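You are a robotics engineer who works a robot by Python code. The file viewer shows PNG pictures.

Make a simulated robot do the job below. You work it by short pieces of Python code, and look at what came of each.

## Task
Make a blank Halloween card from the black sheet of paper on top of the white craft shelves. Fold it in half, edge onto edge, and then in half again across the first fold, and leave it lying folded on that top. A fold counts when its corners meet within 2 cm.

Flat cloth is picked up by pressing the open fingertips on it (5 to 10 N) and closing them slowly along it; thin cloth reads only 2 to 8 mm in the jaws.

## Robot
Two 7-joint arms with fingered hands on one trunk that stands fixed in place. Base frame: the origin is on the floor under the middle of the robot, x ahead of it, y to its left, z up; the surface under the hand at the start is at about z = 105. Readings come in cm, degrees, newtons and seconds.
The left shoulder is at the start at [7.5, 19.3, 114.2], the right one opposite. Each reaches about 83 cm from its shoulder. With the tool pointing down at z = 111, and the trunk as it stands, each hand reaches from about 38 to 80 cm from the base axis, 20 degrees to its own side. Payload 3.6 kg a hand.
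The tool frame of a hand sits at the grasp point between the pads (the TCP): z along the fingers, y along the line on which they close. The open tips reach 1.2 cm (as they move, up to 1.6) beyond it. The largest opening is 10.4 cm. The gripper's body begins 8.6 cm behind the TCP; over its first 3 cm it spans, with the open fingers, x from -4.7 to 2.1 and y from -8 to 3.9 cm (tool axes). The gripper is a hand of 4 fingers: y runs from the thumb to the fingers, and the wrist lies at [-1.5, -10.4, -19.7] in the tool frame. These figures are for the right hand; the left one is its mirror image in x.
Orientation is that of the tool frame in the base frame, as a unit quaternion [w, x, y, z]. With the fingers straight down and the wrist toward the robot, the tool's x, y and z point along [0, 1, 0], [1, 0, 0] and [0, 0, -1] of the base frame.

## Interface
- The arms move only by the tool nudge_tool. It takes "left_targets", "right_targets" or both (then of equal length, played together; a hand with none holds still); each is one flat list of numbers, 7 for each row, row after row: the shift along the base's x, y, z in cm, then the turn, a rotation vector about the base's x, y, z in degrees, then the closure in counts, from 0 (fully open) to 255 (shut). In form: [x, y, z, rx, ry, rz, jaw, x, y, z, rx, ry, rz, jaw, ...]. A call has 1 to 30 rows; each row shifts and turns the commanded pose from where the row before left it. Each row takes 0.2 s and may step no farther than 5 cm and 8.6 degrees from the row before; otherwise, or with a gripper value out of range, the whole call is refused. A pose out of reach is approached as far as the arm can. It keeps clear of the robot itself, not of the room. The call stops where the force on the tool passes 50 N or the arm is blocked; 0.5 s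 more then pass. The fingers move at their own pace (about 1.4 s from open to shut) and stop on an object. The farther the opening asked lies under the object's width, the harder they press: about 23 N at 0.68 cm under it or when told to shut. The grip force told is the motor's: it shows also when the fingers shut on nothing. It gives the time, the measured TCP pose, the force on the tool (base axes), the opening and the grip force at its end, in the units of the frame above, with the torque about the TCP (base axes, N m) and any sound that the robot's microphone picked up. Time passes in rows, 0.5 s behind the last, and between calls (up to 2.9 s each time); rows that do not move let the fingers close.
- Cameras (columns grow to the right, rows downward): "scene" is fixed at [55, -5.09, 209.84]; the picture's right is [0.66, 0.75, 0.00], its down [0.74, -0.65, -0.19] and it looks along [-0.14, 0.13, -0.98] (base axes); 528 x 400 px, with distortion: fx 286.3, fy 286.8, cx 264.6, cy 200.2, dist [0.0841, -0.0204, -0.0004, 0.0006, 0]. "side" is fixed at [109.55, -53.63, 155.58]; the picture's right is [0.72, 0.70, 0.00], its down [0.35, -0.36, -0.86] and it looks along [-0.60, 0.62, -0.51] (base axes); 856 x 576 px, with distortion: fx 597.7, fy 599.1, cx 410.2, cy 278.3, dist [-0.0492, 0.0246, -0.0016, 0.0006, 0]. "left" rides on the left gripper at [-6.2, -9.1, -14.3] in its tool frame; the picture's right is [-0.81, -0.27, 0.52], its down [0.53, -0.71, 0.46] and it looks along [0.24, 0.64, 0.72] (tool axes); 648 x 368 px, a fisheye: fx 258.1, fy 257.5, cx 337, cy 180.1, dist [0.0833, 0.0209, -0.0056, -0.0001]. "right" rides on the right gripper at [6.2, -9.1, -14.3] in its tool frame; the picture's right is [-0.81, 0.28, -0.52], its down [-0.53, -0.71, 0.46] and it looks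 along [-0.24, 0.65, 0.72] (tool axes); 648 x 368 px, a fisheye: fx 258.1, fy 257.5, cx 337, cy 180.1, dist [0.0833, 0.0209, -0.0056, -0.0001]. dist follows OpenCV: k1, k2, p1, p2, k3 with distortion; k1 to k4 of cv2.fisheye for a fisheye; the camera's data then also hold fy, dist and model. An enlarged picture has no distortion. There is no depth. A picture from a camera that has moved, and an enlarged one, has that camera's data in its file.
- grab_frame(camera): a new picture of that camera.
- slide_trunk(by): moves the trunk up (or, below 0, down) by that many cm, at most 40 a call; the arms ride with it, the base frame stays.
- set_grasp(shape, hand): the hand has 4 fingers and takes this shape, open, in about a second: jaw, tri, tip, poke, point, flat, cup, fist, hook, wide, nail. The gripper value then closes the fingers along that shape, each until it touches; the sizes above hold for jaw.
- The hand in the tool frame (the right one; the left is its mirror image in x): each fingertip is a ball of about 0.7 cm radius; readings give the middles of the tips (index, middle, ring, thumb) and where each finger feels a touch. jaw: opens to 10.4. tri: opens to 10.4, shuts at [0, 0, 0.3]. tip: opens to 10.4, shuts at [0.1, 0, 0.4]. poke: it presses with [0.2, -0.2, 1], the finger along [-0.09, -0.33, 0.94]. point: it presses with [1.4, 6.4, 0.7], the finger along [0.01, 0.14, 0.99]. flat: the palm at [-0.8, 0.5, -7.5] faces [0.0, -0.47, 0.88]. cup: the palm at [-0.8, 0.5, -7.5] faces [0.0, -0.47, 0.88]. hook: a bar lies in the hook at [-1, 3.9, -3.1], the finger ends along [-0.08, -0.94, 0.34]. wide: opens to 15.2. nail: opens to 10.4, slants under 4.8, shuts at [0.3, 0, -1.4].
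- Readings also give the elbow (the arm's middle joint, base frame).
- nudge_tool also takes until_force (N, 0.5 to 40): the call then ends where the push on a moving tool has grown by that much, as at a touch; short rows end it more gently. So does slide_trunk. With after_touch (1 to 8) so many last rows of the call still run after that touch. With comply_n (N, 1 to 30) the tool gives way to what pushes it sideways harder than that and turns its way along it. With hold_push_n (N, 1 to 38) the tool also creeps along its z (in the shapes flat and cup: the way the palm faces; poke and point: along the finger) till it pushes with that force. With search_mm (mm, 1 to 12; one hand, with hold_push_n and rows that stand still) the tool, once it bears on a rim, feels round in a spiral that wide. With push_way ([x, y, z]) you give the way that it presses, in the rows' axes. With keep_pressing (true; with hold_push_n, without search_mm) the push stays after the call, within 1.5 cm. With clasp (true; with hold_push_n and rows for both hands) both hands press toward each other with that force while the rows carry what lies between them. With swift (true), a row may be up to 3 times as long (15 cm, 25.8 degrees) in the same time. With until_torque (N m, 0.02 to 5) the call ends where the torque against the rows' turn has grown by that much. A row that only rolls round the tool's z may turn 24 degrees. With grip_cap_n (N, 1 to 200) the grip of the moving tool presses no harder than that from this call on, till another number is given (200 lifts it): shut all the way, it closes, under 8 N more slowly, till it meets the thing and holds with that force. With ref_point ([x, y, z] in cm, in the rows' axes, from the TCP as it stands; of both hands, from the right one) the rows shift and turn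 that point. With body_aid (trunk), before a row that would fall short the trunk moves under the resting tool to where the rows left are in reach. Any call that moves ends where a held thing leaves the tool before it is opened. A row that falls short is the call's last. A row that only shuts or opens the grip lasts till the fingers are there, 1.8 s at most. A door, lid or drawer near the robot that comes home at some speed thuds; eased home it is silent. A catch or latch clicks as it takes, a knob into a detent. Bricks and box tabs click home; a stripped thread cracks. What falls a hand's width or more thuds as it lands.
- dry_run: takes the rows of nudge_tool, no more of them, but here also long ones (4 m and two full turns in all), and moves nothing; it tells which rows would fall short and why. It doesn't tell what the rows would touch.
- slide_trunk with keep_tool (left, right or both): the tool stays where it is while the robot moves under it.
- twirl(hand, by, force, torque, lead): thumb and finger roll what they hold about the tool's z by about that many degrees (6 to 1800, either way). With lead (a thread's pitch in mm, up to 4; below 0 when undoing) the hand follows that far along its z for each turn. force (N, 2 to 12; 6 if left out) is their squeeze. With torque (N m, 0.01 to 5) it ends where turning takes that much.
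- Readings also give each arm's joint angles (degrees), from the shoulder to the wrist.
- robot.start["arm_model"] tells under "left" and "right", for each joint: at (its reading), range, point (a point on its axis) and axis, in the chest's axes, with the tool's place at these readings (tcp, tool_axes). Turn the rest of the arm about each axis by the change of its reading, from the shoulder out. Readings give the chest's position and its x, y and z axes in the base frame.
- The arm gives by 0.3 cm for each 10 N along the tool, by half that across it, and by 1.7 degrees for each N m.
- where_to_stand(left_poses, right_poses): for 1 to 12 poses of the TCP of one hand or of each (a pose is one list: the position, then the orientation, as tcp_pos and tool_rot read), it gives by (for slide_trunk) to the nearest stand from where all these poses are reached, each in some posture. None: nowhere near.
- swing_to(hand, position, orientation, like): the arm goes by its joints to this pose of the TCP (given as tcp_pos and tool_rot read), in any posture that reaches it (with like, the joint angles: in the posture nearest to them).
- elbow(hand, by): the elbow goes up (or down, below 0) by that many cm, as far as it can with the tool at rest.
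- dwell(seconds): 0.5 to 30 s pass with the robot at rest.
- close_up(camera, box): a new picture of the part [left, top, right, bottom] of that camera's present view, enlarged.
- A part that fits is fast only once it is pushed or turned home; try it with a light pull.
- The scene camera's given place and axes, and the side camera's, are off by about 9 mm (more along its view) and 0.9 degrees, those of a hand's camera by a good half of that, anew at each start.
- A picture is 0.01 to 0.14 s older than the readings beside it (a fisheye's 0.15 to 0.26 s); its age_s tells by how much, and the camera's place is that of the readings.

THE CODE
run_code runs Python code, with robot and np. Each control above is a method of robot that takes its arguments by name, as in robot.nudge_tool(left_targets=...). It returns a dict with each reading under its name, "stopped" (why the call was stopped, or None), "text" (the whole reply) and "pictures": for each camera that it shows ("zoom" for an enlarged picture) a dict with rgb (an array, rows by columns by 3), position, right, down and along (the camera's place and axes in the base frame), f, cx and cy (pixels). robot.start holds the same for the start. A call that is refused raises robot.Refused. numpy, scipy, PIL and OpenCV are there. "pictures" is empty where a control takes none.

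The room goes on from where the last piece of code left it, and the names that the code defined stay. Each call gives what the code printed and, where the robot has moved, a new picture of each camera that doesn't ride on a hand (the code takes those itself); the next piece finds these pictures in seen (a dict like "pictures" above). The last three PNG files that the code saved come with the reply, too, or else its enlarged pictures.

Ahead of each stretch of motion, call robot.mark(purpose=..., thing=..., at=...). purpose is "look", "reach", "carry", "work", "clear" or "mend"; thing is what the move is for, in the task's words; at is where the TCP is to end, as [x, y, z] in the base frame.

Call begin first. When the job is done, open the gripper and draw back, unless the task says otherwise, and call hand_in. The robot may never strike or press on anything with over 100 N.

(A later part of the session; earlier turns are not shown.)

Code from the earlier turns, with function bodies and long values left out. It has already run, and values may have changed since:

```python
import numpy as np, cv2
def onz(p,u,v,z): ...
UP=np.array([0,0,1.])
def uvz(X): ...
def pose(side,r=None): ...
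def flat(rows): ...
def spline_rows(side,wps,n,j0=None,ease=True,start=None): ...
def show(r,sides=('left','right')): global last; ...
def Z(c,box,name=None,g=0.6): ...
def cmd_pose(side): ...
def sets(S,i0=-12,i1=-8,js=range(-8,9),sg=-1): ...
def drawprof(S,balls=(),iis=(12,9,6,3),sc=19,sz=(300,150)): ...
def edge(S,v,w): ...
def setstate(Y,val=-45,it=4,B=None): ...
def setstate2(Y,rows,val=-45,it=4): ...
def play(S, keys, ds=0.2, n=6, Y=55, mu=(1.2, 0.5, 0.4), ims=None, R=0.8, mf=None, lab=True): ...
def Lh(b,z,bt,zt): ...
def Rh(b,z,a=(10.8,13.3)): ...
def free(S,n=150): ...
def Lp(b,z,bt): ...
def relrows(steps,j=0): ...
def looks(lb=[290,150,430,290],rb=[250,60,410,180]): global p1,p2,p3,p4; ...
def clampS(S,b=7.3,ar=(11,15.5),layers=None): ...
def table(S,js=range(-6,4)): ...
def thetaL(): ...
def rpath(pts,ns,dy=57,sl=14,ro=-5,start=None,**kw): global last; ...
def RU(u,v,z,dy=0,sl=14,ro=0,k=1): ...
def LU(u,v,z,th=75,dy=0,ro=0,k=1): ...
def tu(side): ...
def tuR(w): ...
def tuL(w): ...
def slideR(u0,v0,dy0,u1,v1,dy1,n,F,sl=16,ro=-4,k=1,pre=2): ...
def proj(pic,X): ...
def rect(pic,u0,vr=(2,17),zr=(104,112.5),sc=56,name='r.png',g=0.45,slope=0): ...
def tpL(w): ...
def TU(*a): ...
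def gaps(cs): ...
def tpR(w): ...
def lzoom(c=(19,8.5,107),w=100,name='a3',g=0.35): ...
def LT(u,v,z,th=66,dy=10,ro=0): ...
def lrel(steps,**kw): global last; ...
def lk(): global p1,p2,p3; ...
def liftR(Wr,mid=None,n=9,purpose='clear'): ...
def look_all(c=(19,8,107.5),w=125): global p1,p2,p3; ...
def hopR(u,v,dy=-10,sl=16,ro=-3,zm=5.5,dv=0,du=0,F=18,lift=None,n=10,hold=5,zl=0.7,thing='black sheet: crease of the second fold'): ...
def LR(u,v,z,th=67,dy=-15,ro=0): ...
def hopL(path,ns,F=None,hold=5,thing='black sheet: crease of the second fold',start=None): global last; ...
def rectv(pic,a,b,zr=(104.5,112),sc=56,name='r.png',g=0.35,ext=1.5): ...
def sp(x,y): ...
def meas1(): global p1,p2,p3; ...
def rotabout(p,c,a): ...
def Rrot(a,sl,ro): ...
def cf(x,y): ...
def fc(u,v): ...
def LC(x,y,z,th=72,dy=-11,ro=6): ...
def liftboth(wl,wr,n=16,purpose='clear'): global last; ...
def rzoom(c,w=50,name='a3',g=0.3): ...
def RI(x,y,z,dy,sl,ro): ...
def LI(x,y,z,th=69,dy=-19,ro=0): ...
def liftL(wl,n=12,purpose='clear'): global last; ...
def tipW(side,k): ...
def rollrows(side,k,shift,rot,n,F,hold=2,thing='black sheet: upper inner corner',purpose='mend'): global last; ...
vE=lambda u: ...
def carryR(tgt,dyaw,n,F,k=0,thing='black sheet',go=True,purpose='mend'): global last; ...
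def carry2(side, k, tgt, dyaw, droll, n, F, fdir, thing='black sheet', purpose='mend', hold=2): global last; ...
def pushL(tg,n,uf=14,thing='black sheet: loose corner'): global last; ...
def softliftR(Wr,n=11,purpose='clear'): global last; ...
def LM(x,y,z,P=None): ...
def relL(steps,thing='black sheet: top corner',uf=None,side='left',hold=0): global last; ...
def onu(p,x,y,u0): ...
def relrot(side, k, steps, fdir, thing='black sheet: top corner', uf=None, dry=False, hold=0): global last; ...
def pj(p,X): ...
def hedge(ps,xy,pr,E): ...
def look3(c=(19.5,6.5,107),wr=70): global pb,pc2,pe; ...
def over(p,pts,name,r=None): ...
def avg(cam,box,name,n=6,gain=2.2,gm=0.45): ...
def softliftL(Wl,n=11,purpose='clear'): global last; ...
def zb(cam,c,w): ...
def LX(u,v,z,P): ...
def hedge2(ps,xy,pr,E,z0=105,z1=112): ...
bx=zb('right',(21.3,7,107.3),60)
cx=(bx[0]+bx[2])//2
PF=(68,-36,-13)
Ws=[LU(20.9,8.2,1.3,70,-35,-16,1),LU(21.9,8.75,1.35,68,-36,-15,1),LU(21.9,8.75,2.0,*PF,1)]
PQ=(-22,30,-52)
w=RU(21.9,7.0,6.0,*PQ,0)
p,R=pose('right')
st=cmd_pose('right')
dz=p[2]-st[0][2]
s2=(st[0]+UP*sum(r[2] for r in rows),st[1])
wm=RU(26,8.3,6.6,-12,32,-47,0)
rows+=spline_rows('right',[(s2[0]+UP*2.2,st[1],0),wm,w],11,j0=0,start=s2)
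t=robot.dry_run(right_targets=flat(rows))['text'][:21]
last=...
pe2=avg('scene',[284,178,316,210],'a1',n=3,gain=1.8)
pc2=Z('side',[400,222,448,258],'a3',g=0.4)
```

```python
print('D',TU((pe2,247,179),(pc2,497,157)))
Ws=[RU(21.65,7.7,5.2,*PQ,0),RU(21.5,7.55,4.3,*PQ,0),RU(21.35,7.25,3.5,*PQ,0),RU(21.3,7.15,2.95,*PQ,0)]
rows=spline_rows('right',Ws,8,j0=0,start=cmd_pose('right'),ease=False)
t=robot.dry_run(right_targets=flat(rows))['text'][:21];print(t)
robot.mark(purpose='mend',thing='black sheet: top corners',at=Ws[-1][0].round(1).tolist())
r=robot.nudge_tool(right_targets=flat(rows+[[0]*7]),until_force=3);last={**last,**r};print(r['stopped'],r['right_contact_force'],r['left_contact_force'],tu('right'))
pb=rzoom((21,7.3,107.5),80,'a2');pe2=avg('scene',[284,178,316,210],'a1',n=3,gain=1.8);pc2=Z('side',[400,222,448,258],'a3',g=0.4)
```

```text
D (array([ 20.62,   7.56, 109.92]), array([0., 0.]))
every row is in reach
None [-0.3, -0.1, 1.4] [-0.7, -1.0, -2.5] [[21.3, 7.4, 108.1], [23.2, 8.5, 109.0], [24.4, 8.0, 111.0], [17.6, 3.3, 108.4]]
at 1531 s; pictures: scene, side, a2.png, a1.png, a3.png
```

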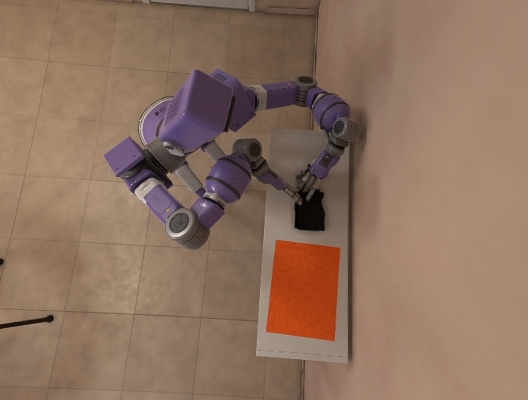

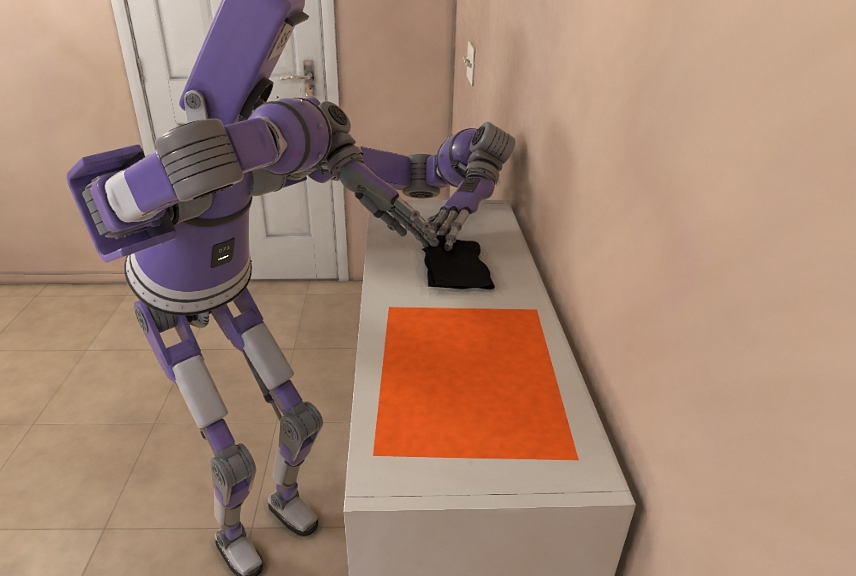

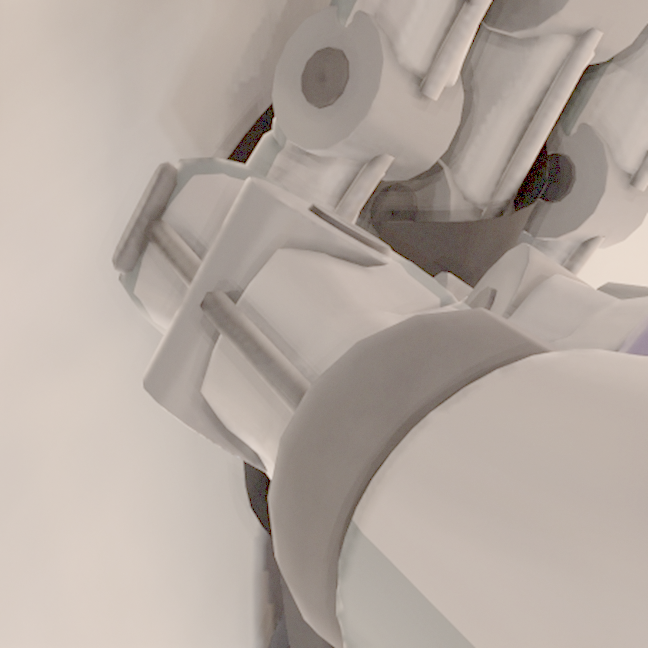

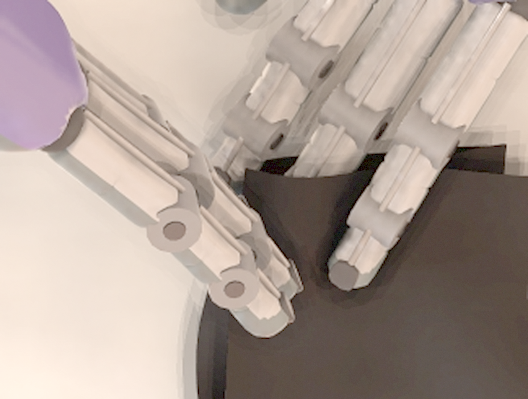

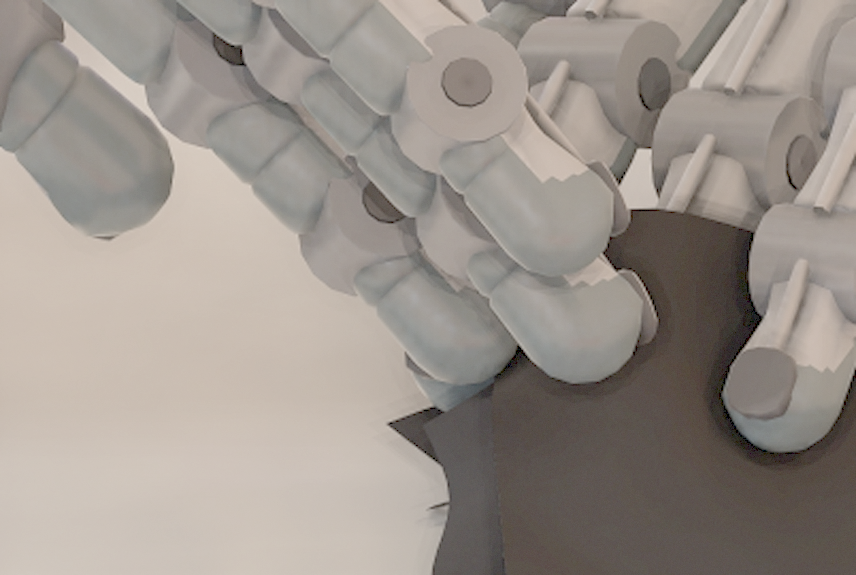

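```python
r=relL([(0.1,-0.25,-0.25,2),(0.03,-0.08,-0.5,2)],uf=3,hold=1,side='right',thing='black sheet: top corners')
pb=rzoom((21,7.3,107.5),80,'a2');pe2=avg('scene',[284,178,316,210],'a1',n=3,gain=1.8);pc2=Z('side',[400,222,448,258],'a3',g=0.4)
```

```text
None FL [-0.1, -0.1, -1.0] FR [1.2, -0.7, 0.8] [[21.448165454049125, 6.797534984138173, 107.24943480946736], [23.40941125484375, 8.024140547914348, 108.35227373686283], [24.677577439699363, 7.625862412571365, 110.28215172639908]]
at 1533 s; pictures: scene, side, a2.png, a1.png, a3.png
```

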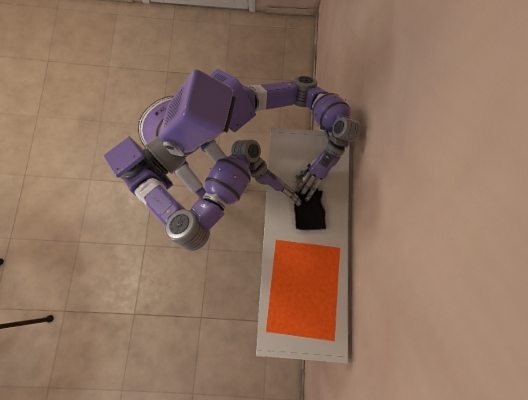

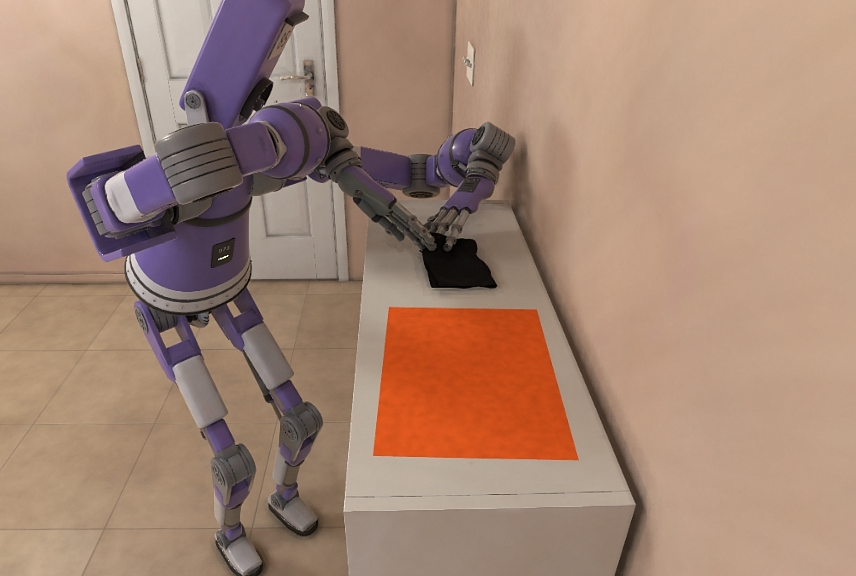

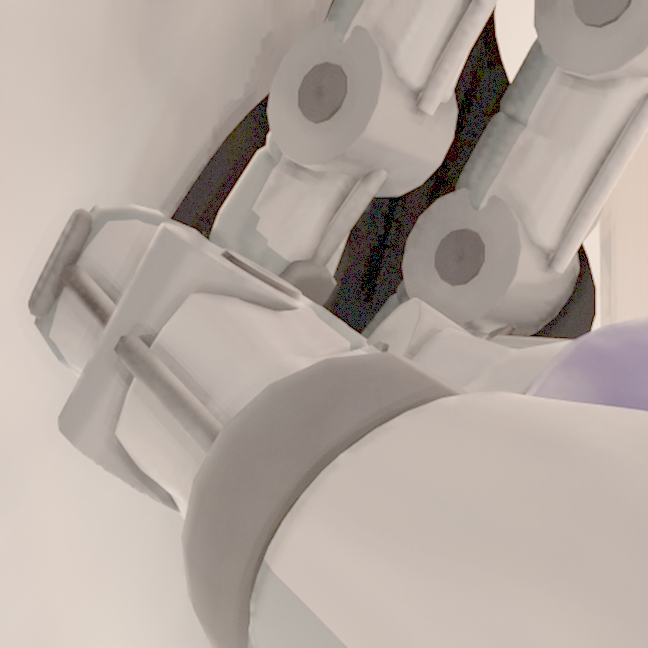

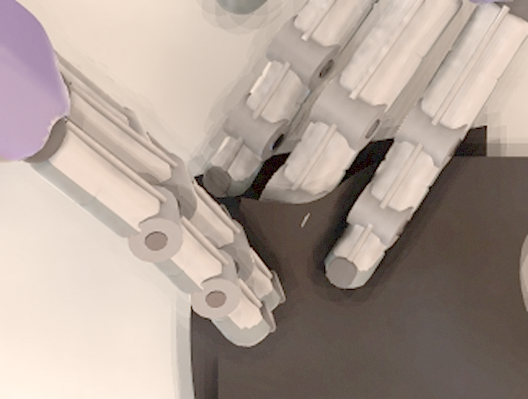

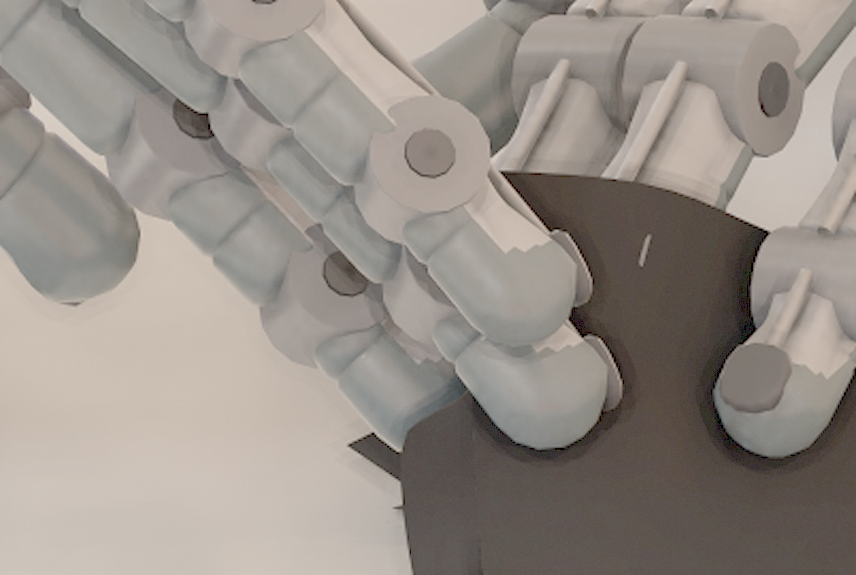

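```python
r=relL([(-0.1,-0.7,0.2,2),(0,-0.9,0.7,2),(0.5,-0.3,1.7,2),(0.8,0,1.5,2)],hold=1,side='right',thing='black sheet: top corners')
pb=rzoom((21,7.3,107.5),80,'a2');pe2=avg('scene',[284,178,316,210],'a1',n=3,gain=1.8);pc2=Z('side',[400,222,448,258],'a3',g=0.4)
```

```text
None FL [0.5, -0.6, -0.8] FR [-0.3, 0.4, -0.3] [[22.699437542047452, 4.873313928312594, 111.41208356134098], [24.53939685274187, 6.038475470979113, 112.43014461770247], [25.795134825899616, 5.634743548829385, 114.34840494357249]]
at 1535 s; pictures: scene, side, a2.png, a1.png, a3.png
```

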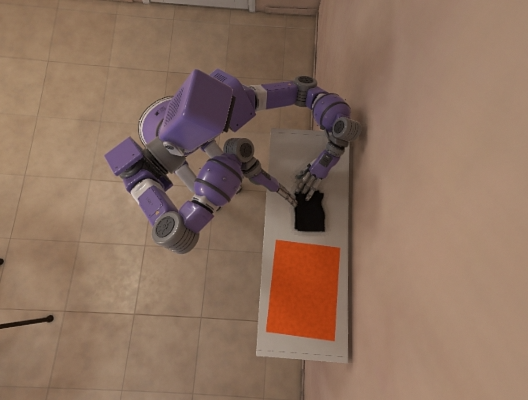

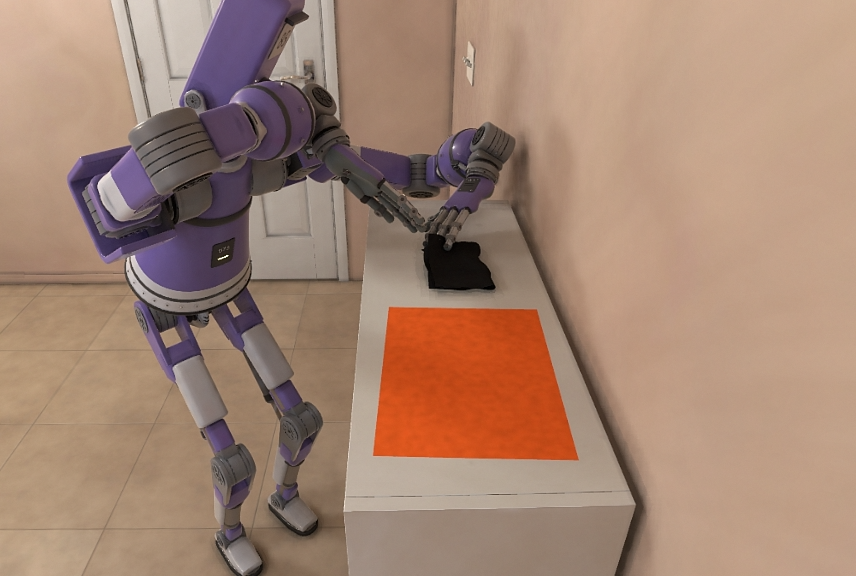

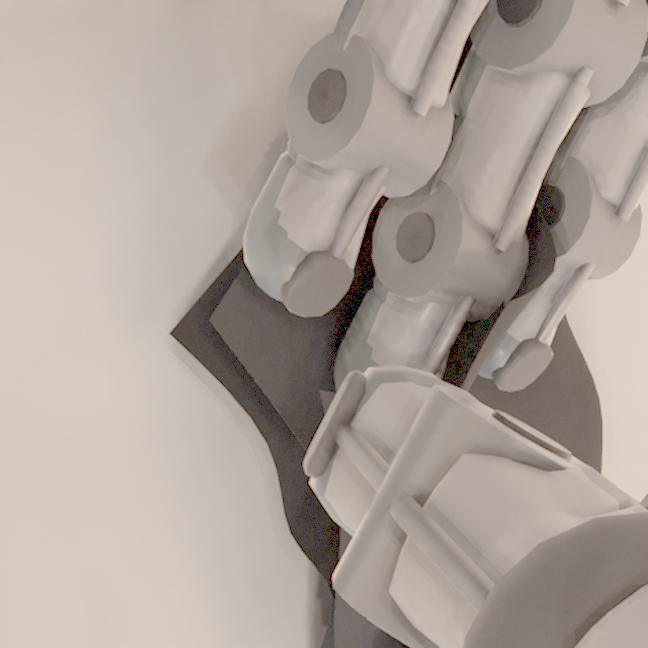

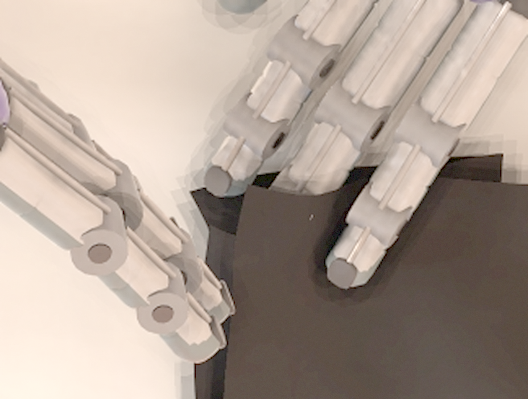

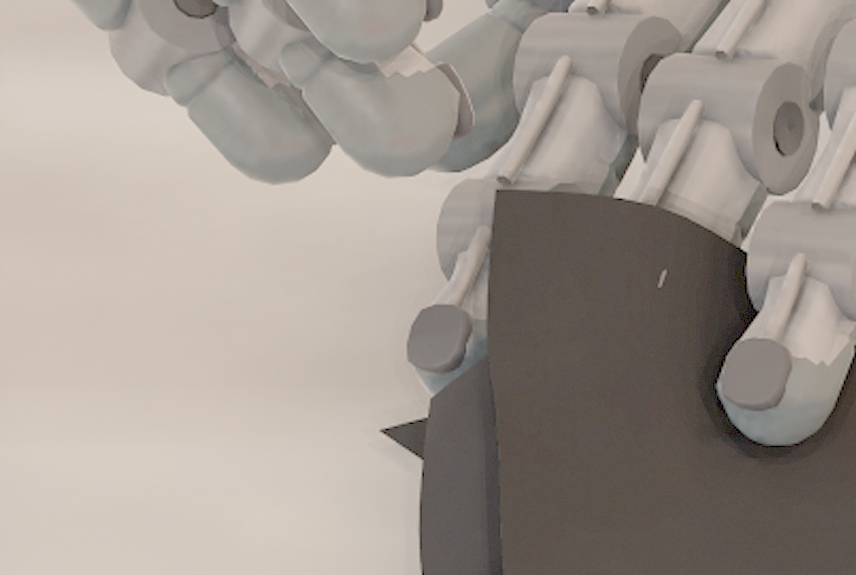

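```python
print('A',TU((pe2,207,222),(pc2,430,398)),'D',TU((pe2,246,184),(pc2,496,190)))
PQ3=(-8,24,-14)
Ws=[RU(27.0,8.5,5.8,-15,27,-33,0),RU(29.6,10.4,3.8,*PQ3,0),RU(29.6,10.4,1.05,*PQ3,0)]
print(tuR(Ws[-1]))
rows=spline_rows('right',Ws,11,j0=0,start=cmd_pose('right'))
t=robot.dry_run(right_targets=flat(rows))['text'][:21];print(t)
if t.startswith('every'):
    robot.mark(purpose='mend',thing='black sheet',at=Ws[-1][0].round(1).tolist())
    r=robot.nudge_tool(right_targets=flat(rows));last={**last,**r};print(r['stopped'],r['right_contact_force'])
    r=robot.nudge_tool(right_targets=[0]*7*6,hold_push_n=6,push_way=[0,0,-1],keep_pressing=True);show(r,('right',))
pb=rzoom((21.3,7.5,107.8),80,'a2');pe2=avg('scene',[284,178,316,210],'a1',n=3,gain=1.8);pc2=Z('side',[400,222,448,258],'a3',g=0.4)
```

```text
A (array([ 21.32,   6.73, 107.1 ]), array([0.01, 0.01])) D (array([ 20.68,   7.56, 109.51]), array([0.02, 0.02]))
[[29.6, 10.4, 106.0], [32.1, 11.3, 106.0], [34.0, 10.4, 107.0], [26.3, 6.4, 107.4]]
every row is in reach
None [0.6, -0.8, 0.3]
t 1539.2 stopped None
right tcp uvz [ 31.01   0.81 102.76] F [-0.6, -0.3, 4.6] T [0.37, -0.27, -0.06] gap 0.01 grip 0.1 q [126.9, 25.0, -83.7, 114.8, 62.2, -74.6, 44.2] elbow [ 45.73 -33.77 118.21]
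   tips [[29.65, 10.41, 105.73], [31.81, 11.26, 105.74], [33.93, 10.33, 106.48], [26.24, 6.36, 106.83]]
  | left_mean force: [-0.06, 0.09, 0.12]
  | right_mean force: [-0.19, -0.25, 2.81]
  | right_still pressing with: 6
  | right joints allow a turn about the tool's z of: [150.0, -190.0]
  | chest position: [5.8, 0.02, 115.38]
at 1539 s; pictures: scene, side, a2.png, a1.png, a3.png
```

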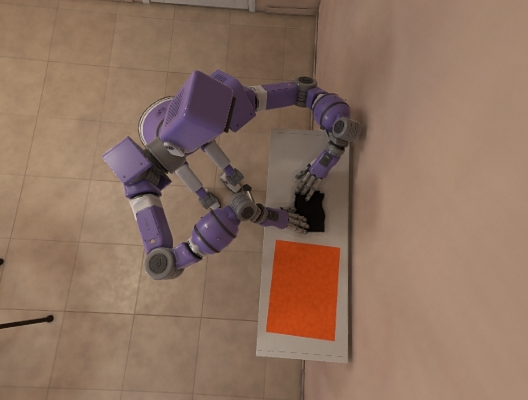

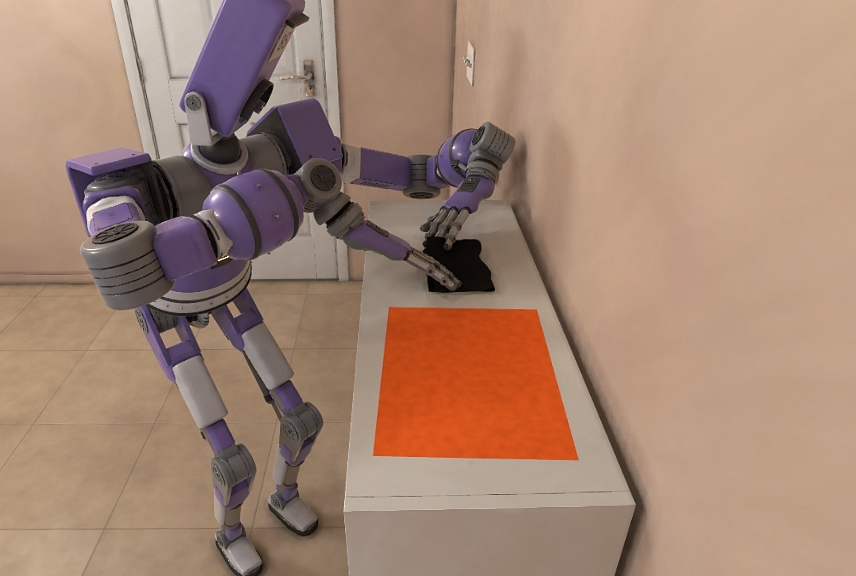

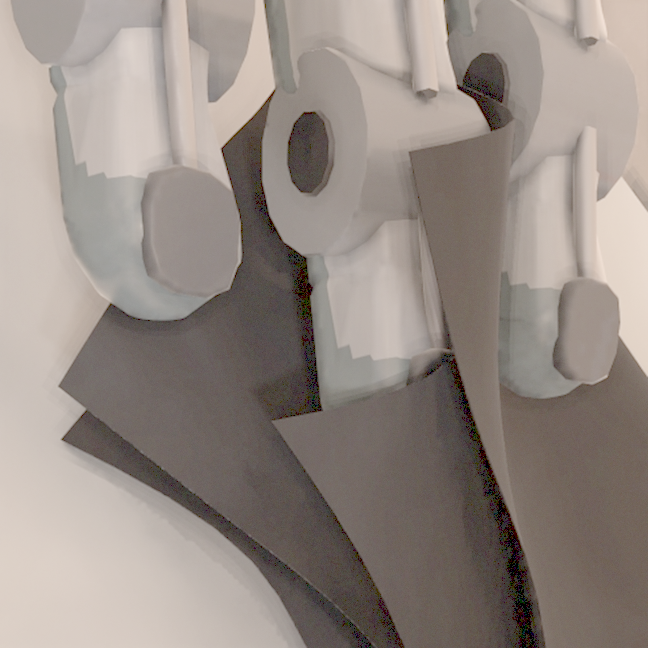

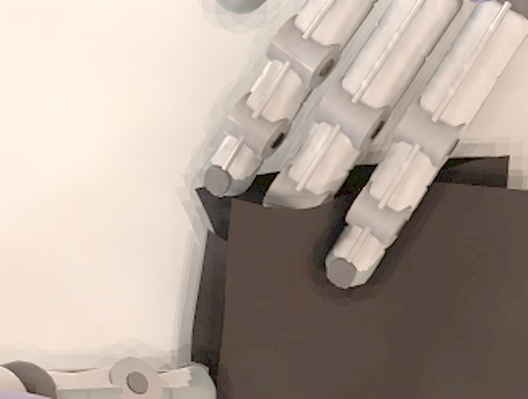

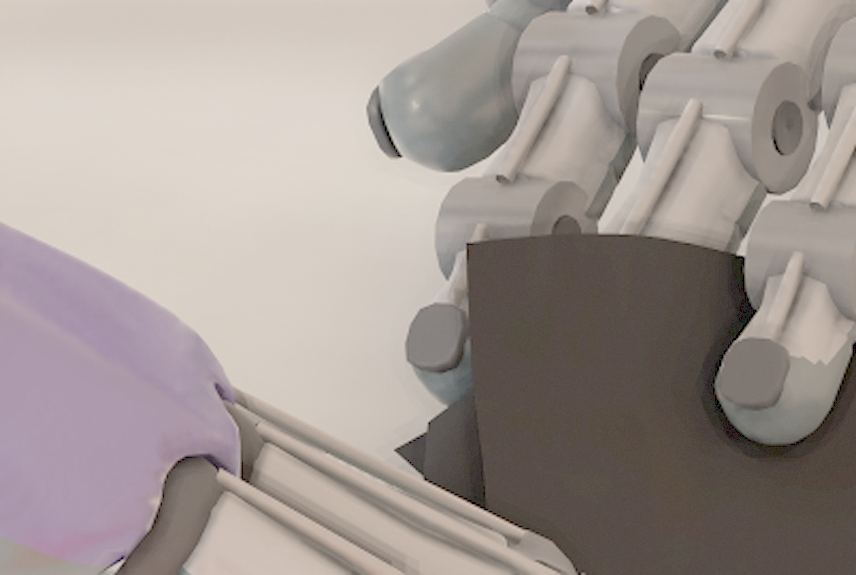

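```python
PF=(68,-33,-11)
w=LU(21.85,9.65,2.0,*PF,1);print(uvz(w[0]+w[1]@np.array([1.5,-10.4,-19.7])).round(1),tuL(w))
ok=hopL([LU(21.75,9.2,1.75,68,-34.5,-14,1),LU(21.9,9.65,1.8,68,-33,-13,1),w],[2,2,2],thing='black sheet: top corner')
pb=rzoom((21.3,7.8,107.8),80,'a2');pe2=avg('scene',[284,178,316,210],'a1',n=3,gain=1.8);pc2=Z('side',[400,222,448,258],'a3',g=0.4)
```

```text
[  0.2  22.3 118.3] [[19.6, 8.4, 106.9], [21.8, 9.7, 107.0], [22.1, 11.9, 107.5], [14.3, 8.3, 107.5]]
None [0.0, -0.1, 1.0] [[19.5, 8.3, 107.0], [21.8, 9.5, 107.0], [22.2, 11.9, 107.6], [14.3, 8.2, 107.5]]
at 1541 s; pictures: scene, side, a2.png, a1.png, a3.png
```

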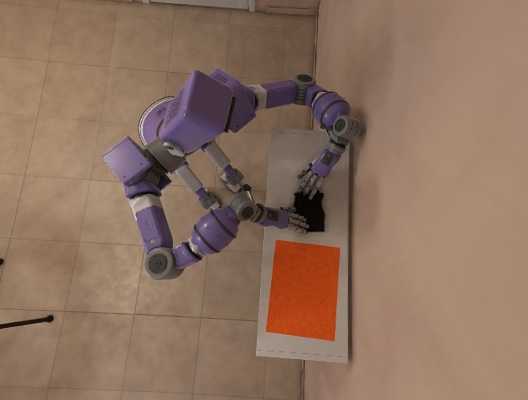

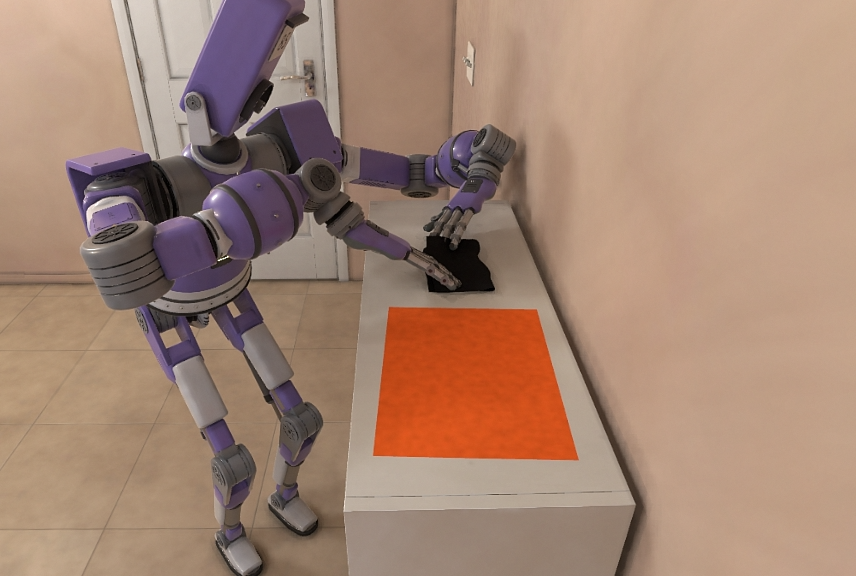

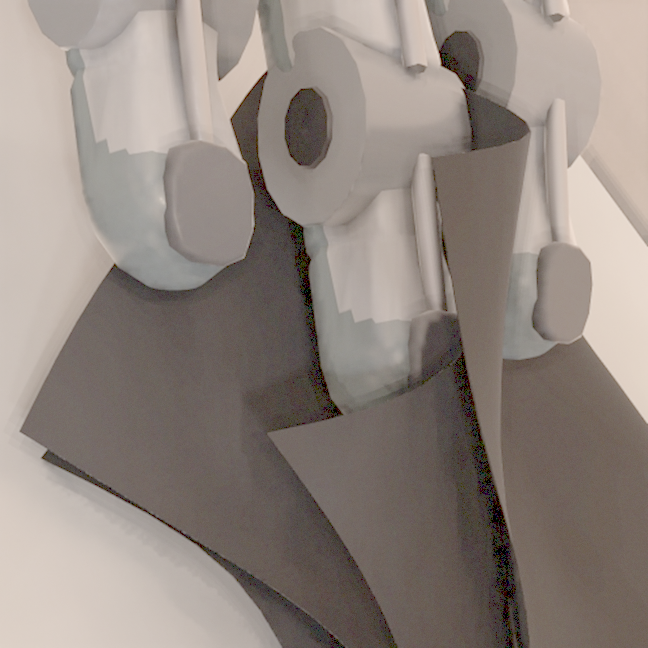

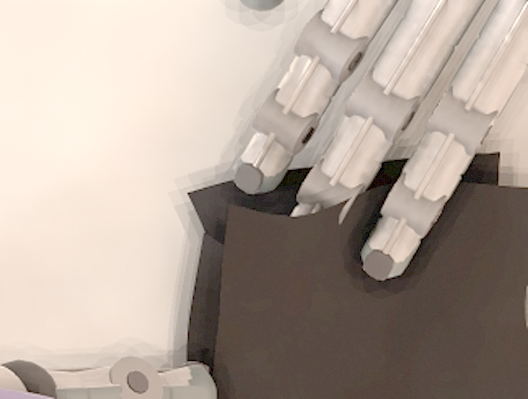

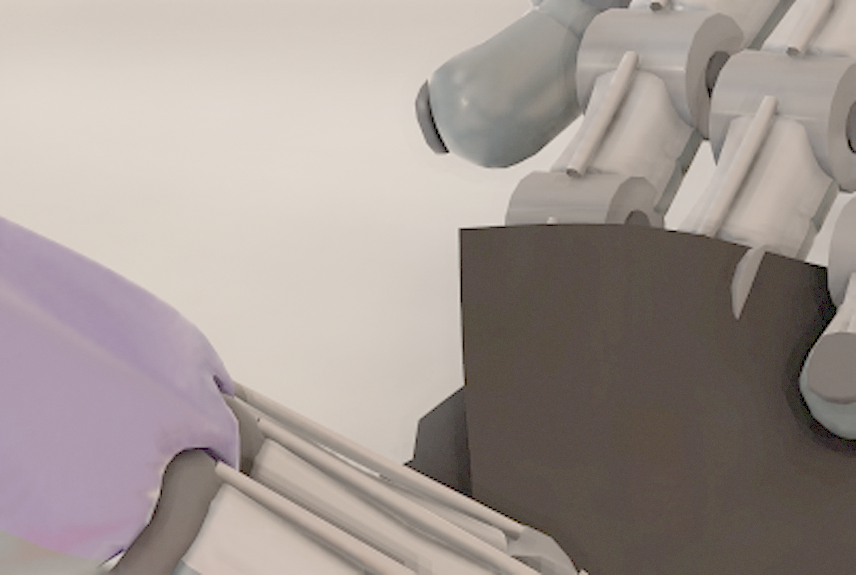

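```python
PQ=(-22,30,-52)
w=RU(21.8,7.9,5.9,*PQ,0);print(tuR(w))
p,R=pose('right');st=cmd_pose('right');dz=p[2]-st[0][2]
rows=[[0,0,max(dz,0)/2+0.08,0,0,0,0]]*2+[[0,0,0.2,0,0,0,0]]*2+[[0,0,0.3,0,0,0,0],[0,0,0.45,0,0,0,0],[0,0,0.6,0,0,0,0]]
s2=(st[0]+UP*sum(r[2] for r in rows),st[1])
wm=RU(25.5,8.8,6.5,-14,27,-32,0)
rows+=spline_rows('right',[(s2[0]+UP*2.2,st[1],0),wm,w],12,j0=0,start=s2)
t=robot.dry_run(right_targets=flat(rows))['text'][:21];print(t)
if t.startswith('every'):
    robot.mark(purpose='mend',thing='black sheet: top corner',at=w[0].round(1).tolist())
    r=robot.nudge_tool(right_targets=flat(rows+[[0]*7]));last={**last,**r};print(r['stopped'],r['right_contact_force'],tu('right'))
pb=rzoom((21,8,108),80,'a2');pe2=avg('scene',[284,178,316,210],'a1',n=3,gain=1.8);pc2=Z('side',[406,222,454,258],'a3',g=0.4)
```

```text
[[21.8, 7.9, 110.9], [23.9, 9.1, 111.9], [25.1, 8.7, 113.9], [18.3, 3.9, 111.4]]
every row is in reach
None [-0.1, 1.2, -0.5] [[21.9, 8.0, 111.1], [23.9, 9.1, 112.0], [25.1, 8.8, 114.0], [18.3, 4.1, 111.5]]
at 1546 s; pictures: scene, side, a2.png, a1.png, a3.png
```

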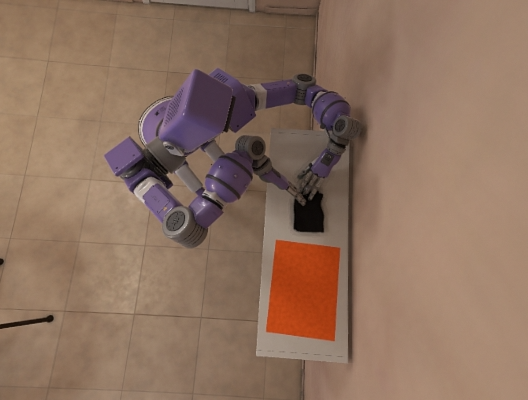

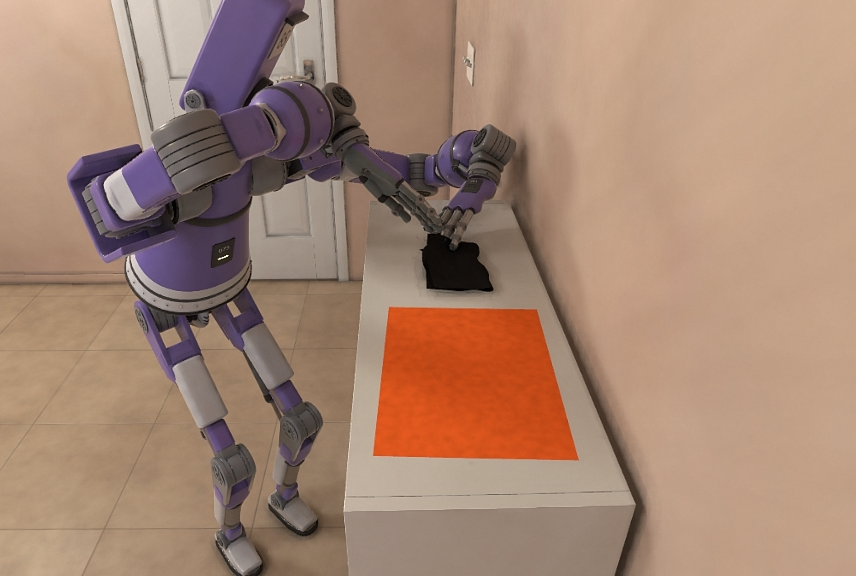

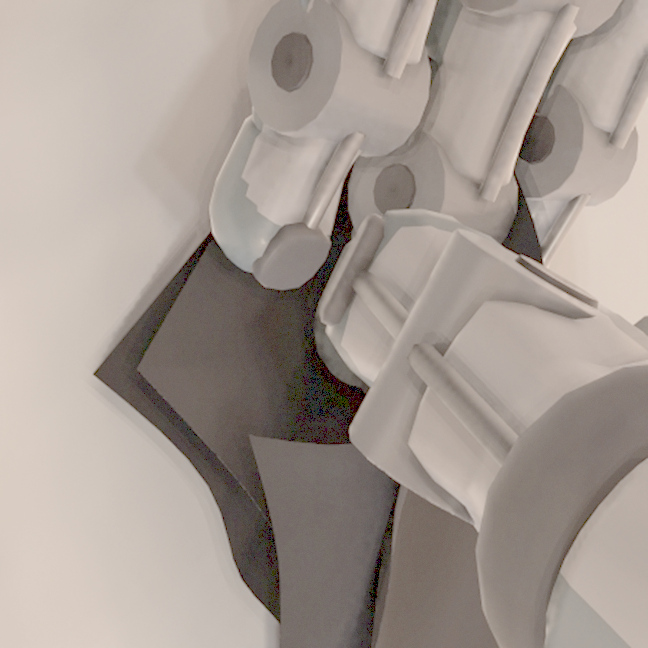

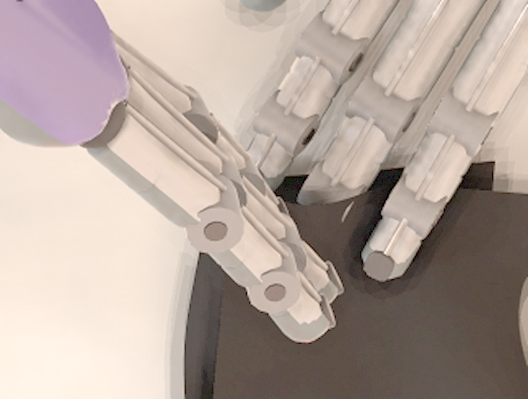

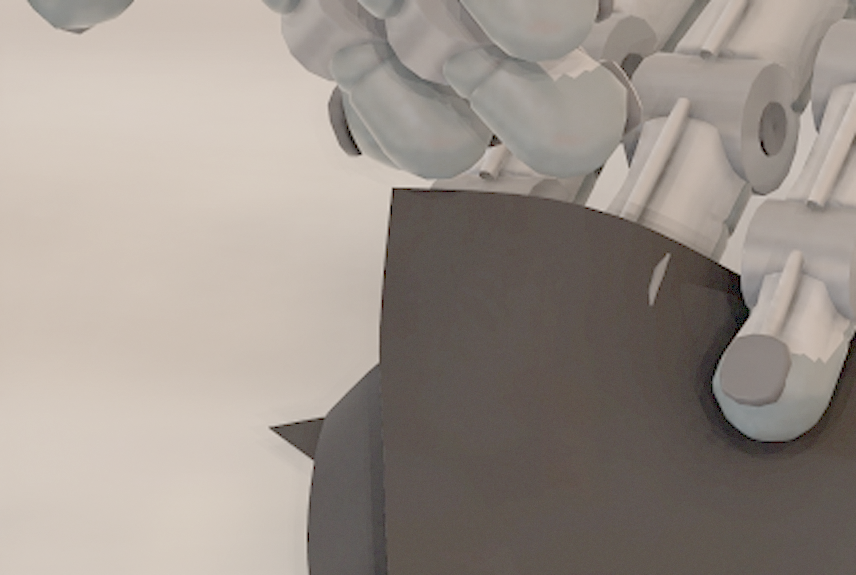

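```python
Ws=[RU(21.6,8.0,5.2,*PQ,0),RU(21.4,7.8,4.3,*PQ,0),RU(21.25,7.65,3.5,*PQ,0),RU(21.25,7.62,2.85,*PQ,0)]
rows=spline_rows('right',Ws,8,j0=0,start=cmd_pose('right'),ease=False)
t=robot.dry_run(right_targets=flat(rows))['text'][:21];print(t)
robot.mark(purpose='mend',thing='black sheet: top corner',at=Ws[-1][0].round(1).tolist())
r=robot.nudge_tool(right_targets=flat(rows+[[0]*7]),until_force=3);last={**last,**r};print(r['stopped'],r['right_contact_force'],r['left_contact_force'],tu('right'))
pb=rzoom((21,8,107.5),80,'a2');pe2=avg('scene',[284,178,316,210],'a1',n=3,gain=1.8);pc2=Z('side',[406,222,454,258],'a3',g=0.4)
```

```text
every row is in reach
None [0.7, -0.5, 1.7] [0.1, 0.7, -0.3] [[21.4, 7.7, 108.0], [23.3, 8.9, 109.0], [24.5, 8.6, 111.0], [17.7, 3.8, 108.4]]
at 1548 s; pictures: scene, side, a2.png, a1.png, a3.png
```

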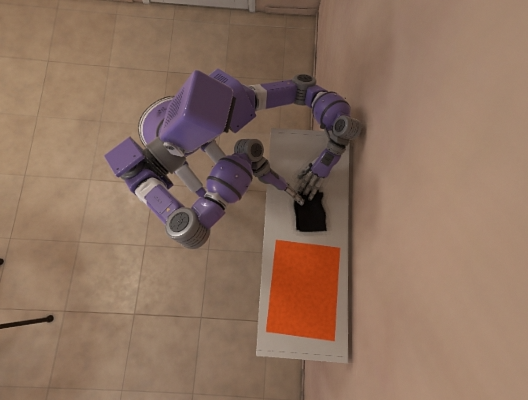

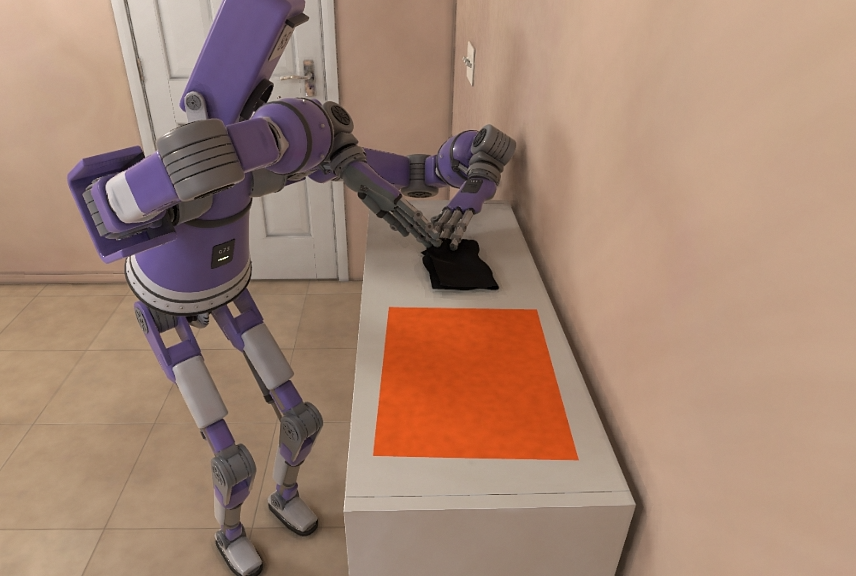

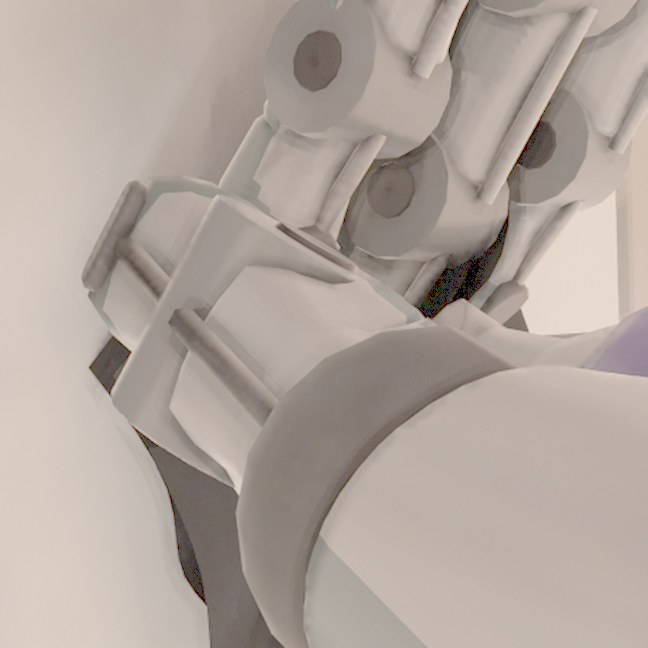

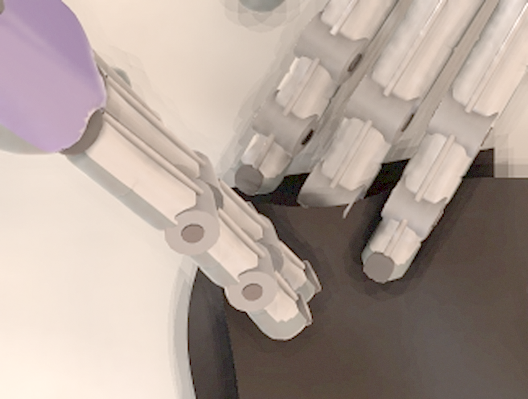

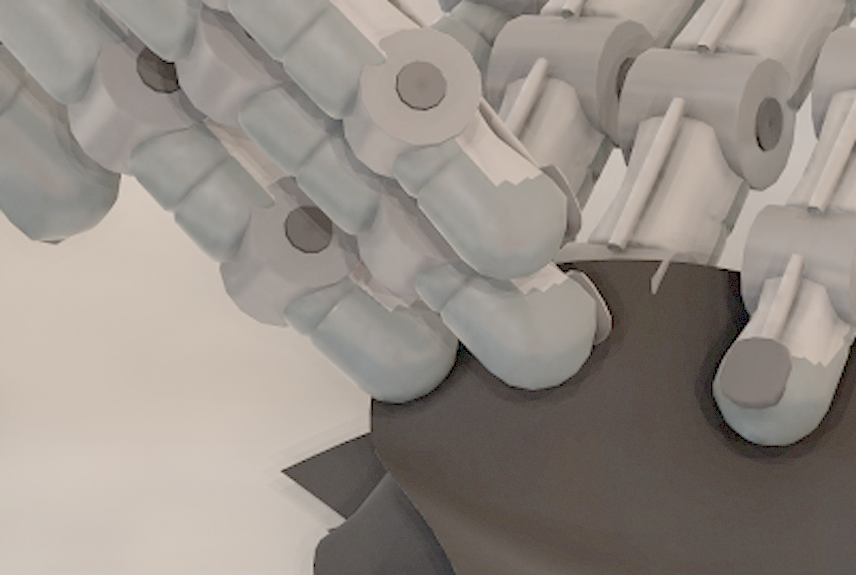

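```python
r=relL([(-0.02,0.05,-0.35,2),(0.03,0.13,-0.35,2)],uf=3,hold=1,side='right',thing='black sheet: top corner')
pb=rzoom((21,8,107.5),80,'a2');pe2=avg('scene',[284,178,316,210],'a1',n=3,gain=1.8);pc2=Z('side',[406,222,454,258],'a3',g=0.4)
```

```text
stopped in row 5 (right hand): the force on the tool changed by as much as was asked; the commanded pose now lies on the row's line, as far along as the tool got FL [-0.2, 0.7, -1.4] FR [0.7, -0.8, 2.0] [[21.305263606487653, 8.03950368967925, 107.73557697195542], [23.477759587693082, 9.066006967752545, 108.63882236040259], [24.65255768002712, 8.686608798832951, 110.6204647276497]]
at 1550 s; pictures: scene, side, a2.png, a1.png, a3.png
```

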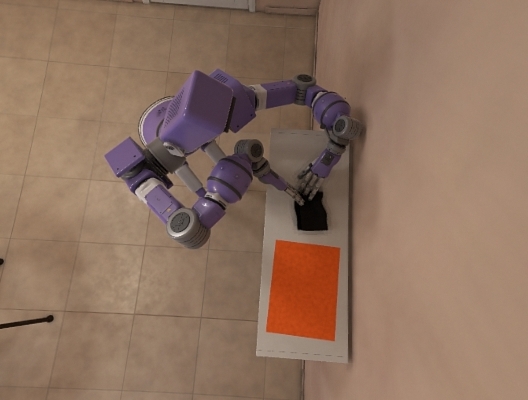

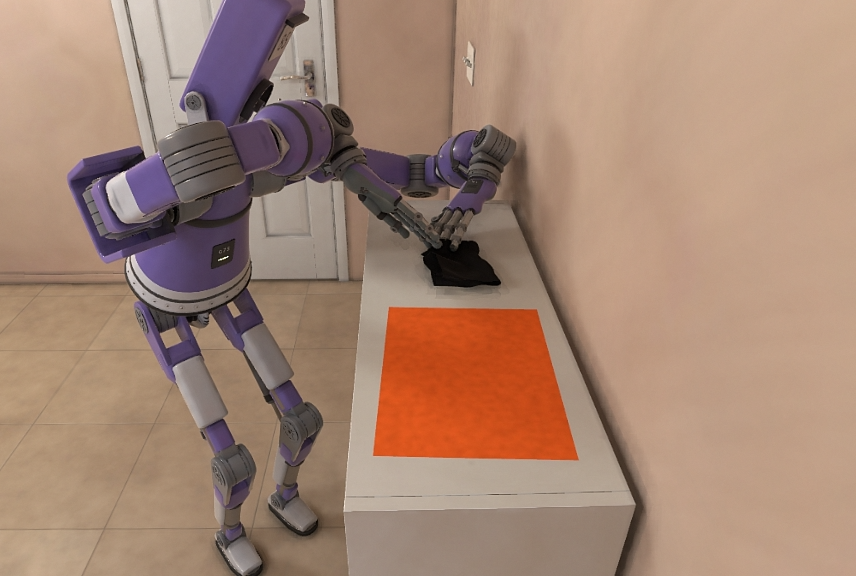

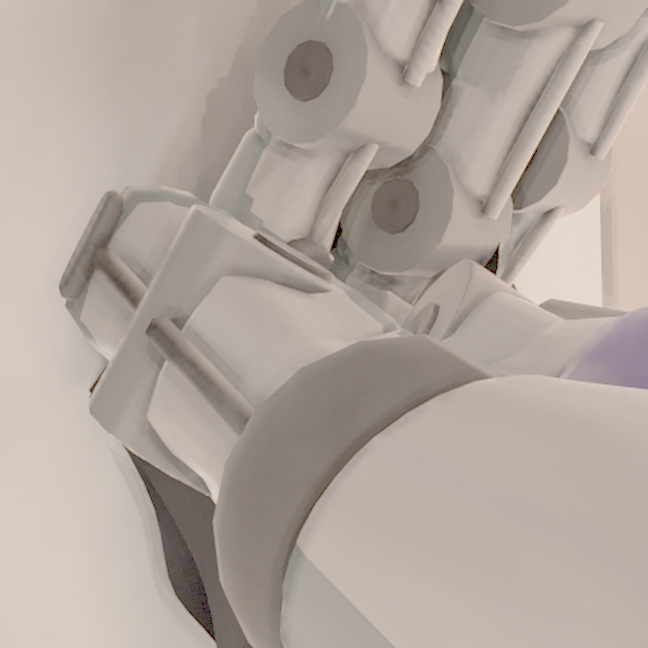

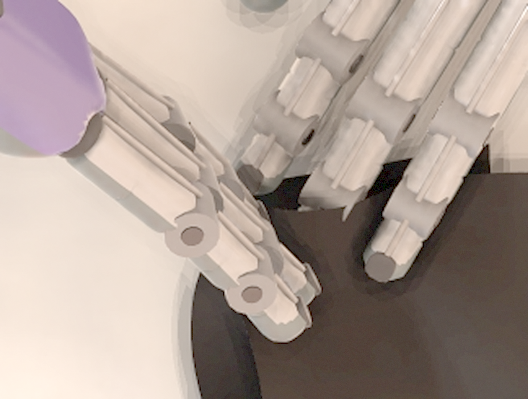

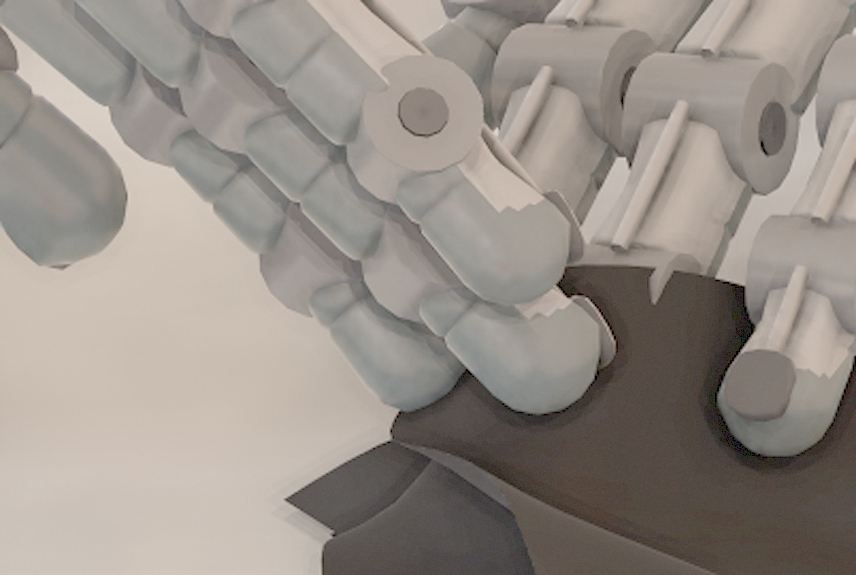

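```python
r=relL([(0.12,-0.2,-0.1,1),(0.02,-0.02,-0.45,2)],uf=4,hold=1,side='right',thing='black sheet: top corner')
pe2=avg('scene',[284,178,316,210],'a1',n=3,gain=1.8);pc2=Z('side',[406,222,454,258],'a3',g=0.4)
```

```text
None FL [0.2, -0.8, -2.5] FR [-0.2, 0.1, 3.3] [[21.36819978609228, 7.542941413591752, 107.34932789180971], [23.50698634799746, 8.724333664995005, 108.35137798583604], [24.681558492078118, 8.335209962646358, 110.33126763493779]]
at 1552 s; pictures: scene, side, a1.png, a3.png
```

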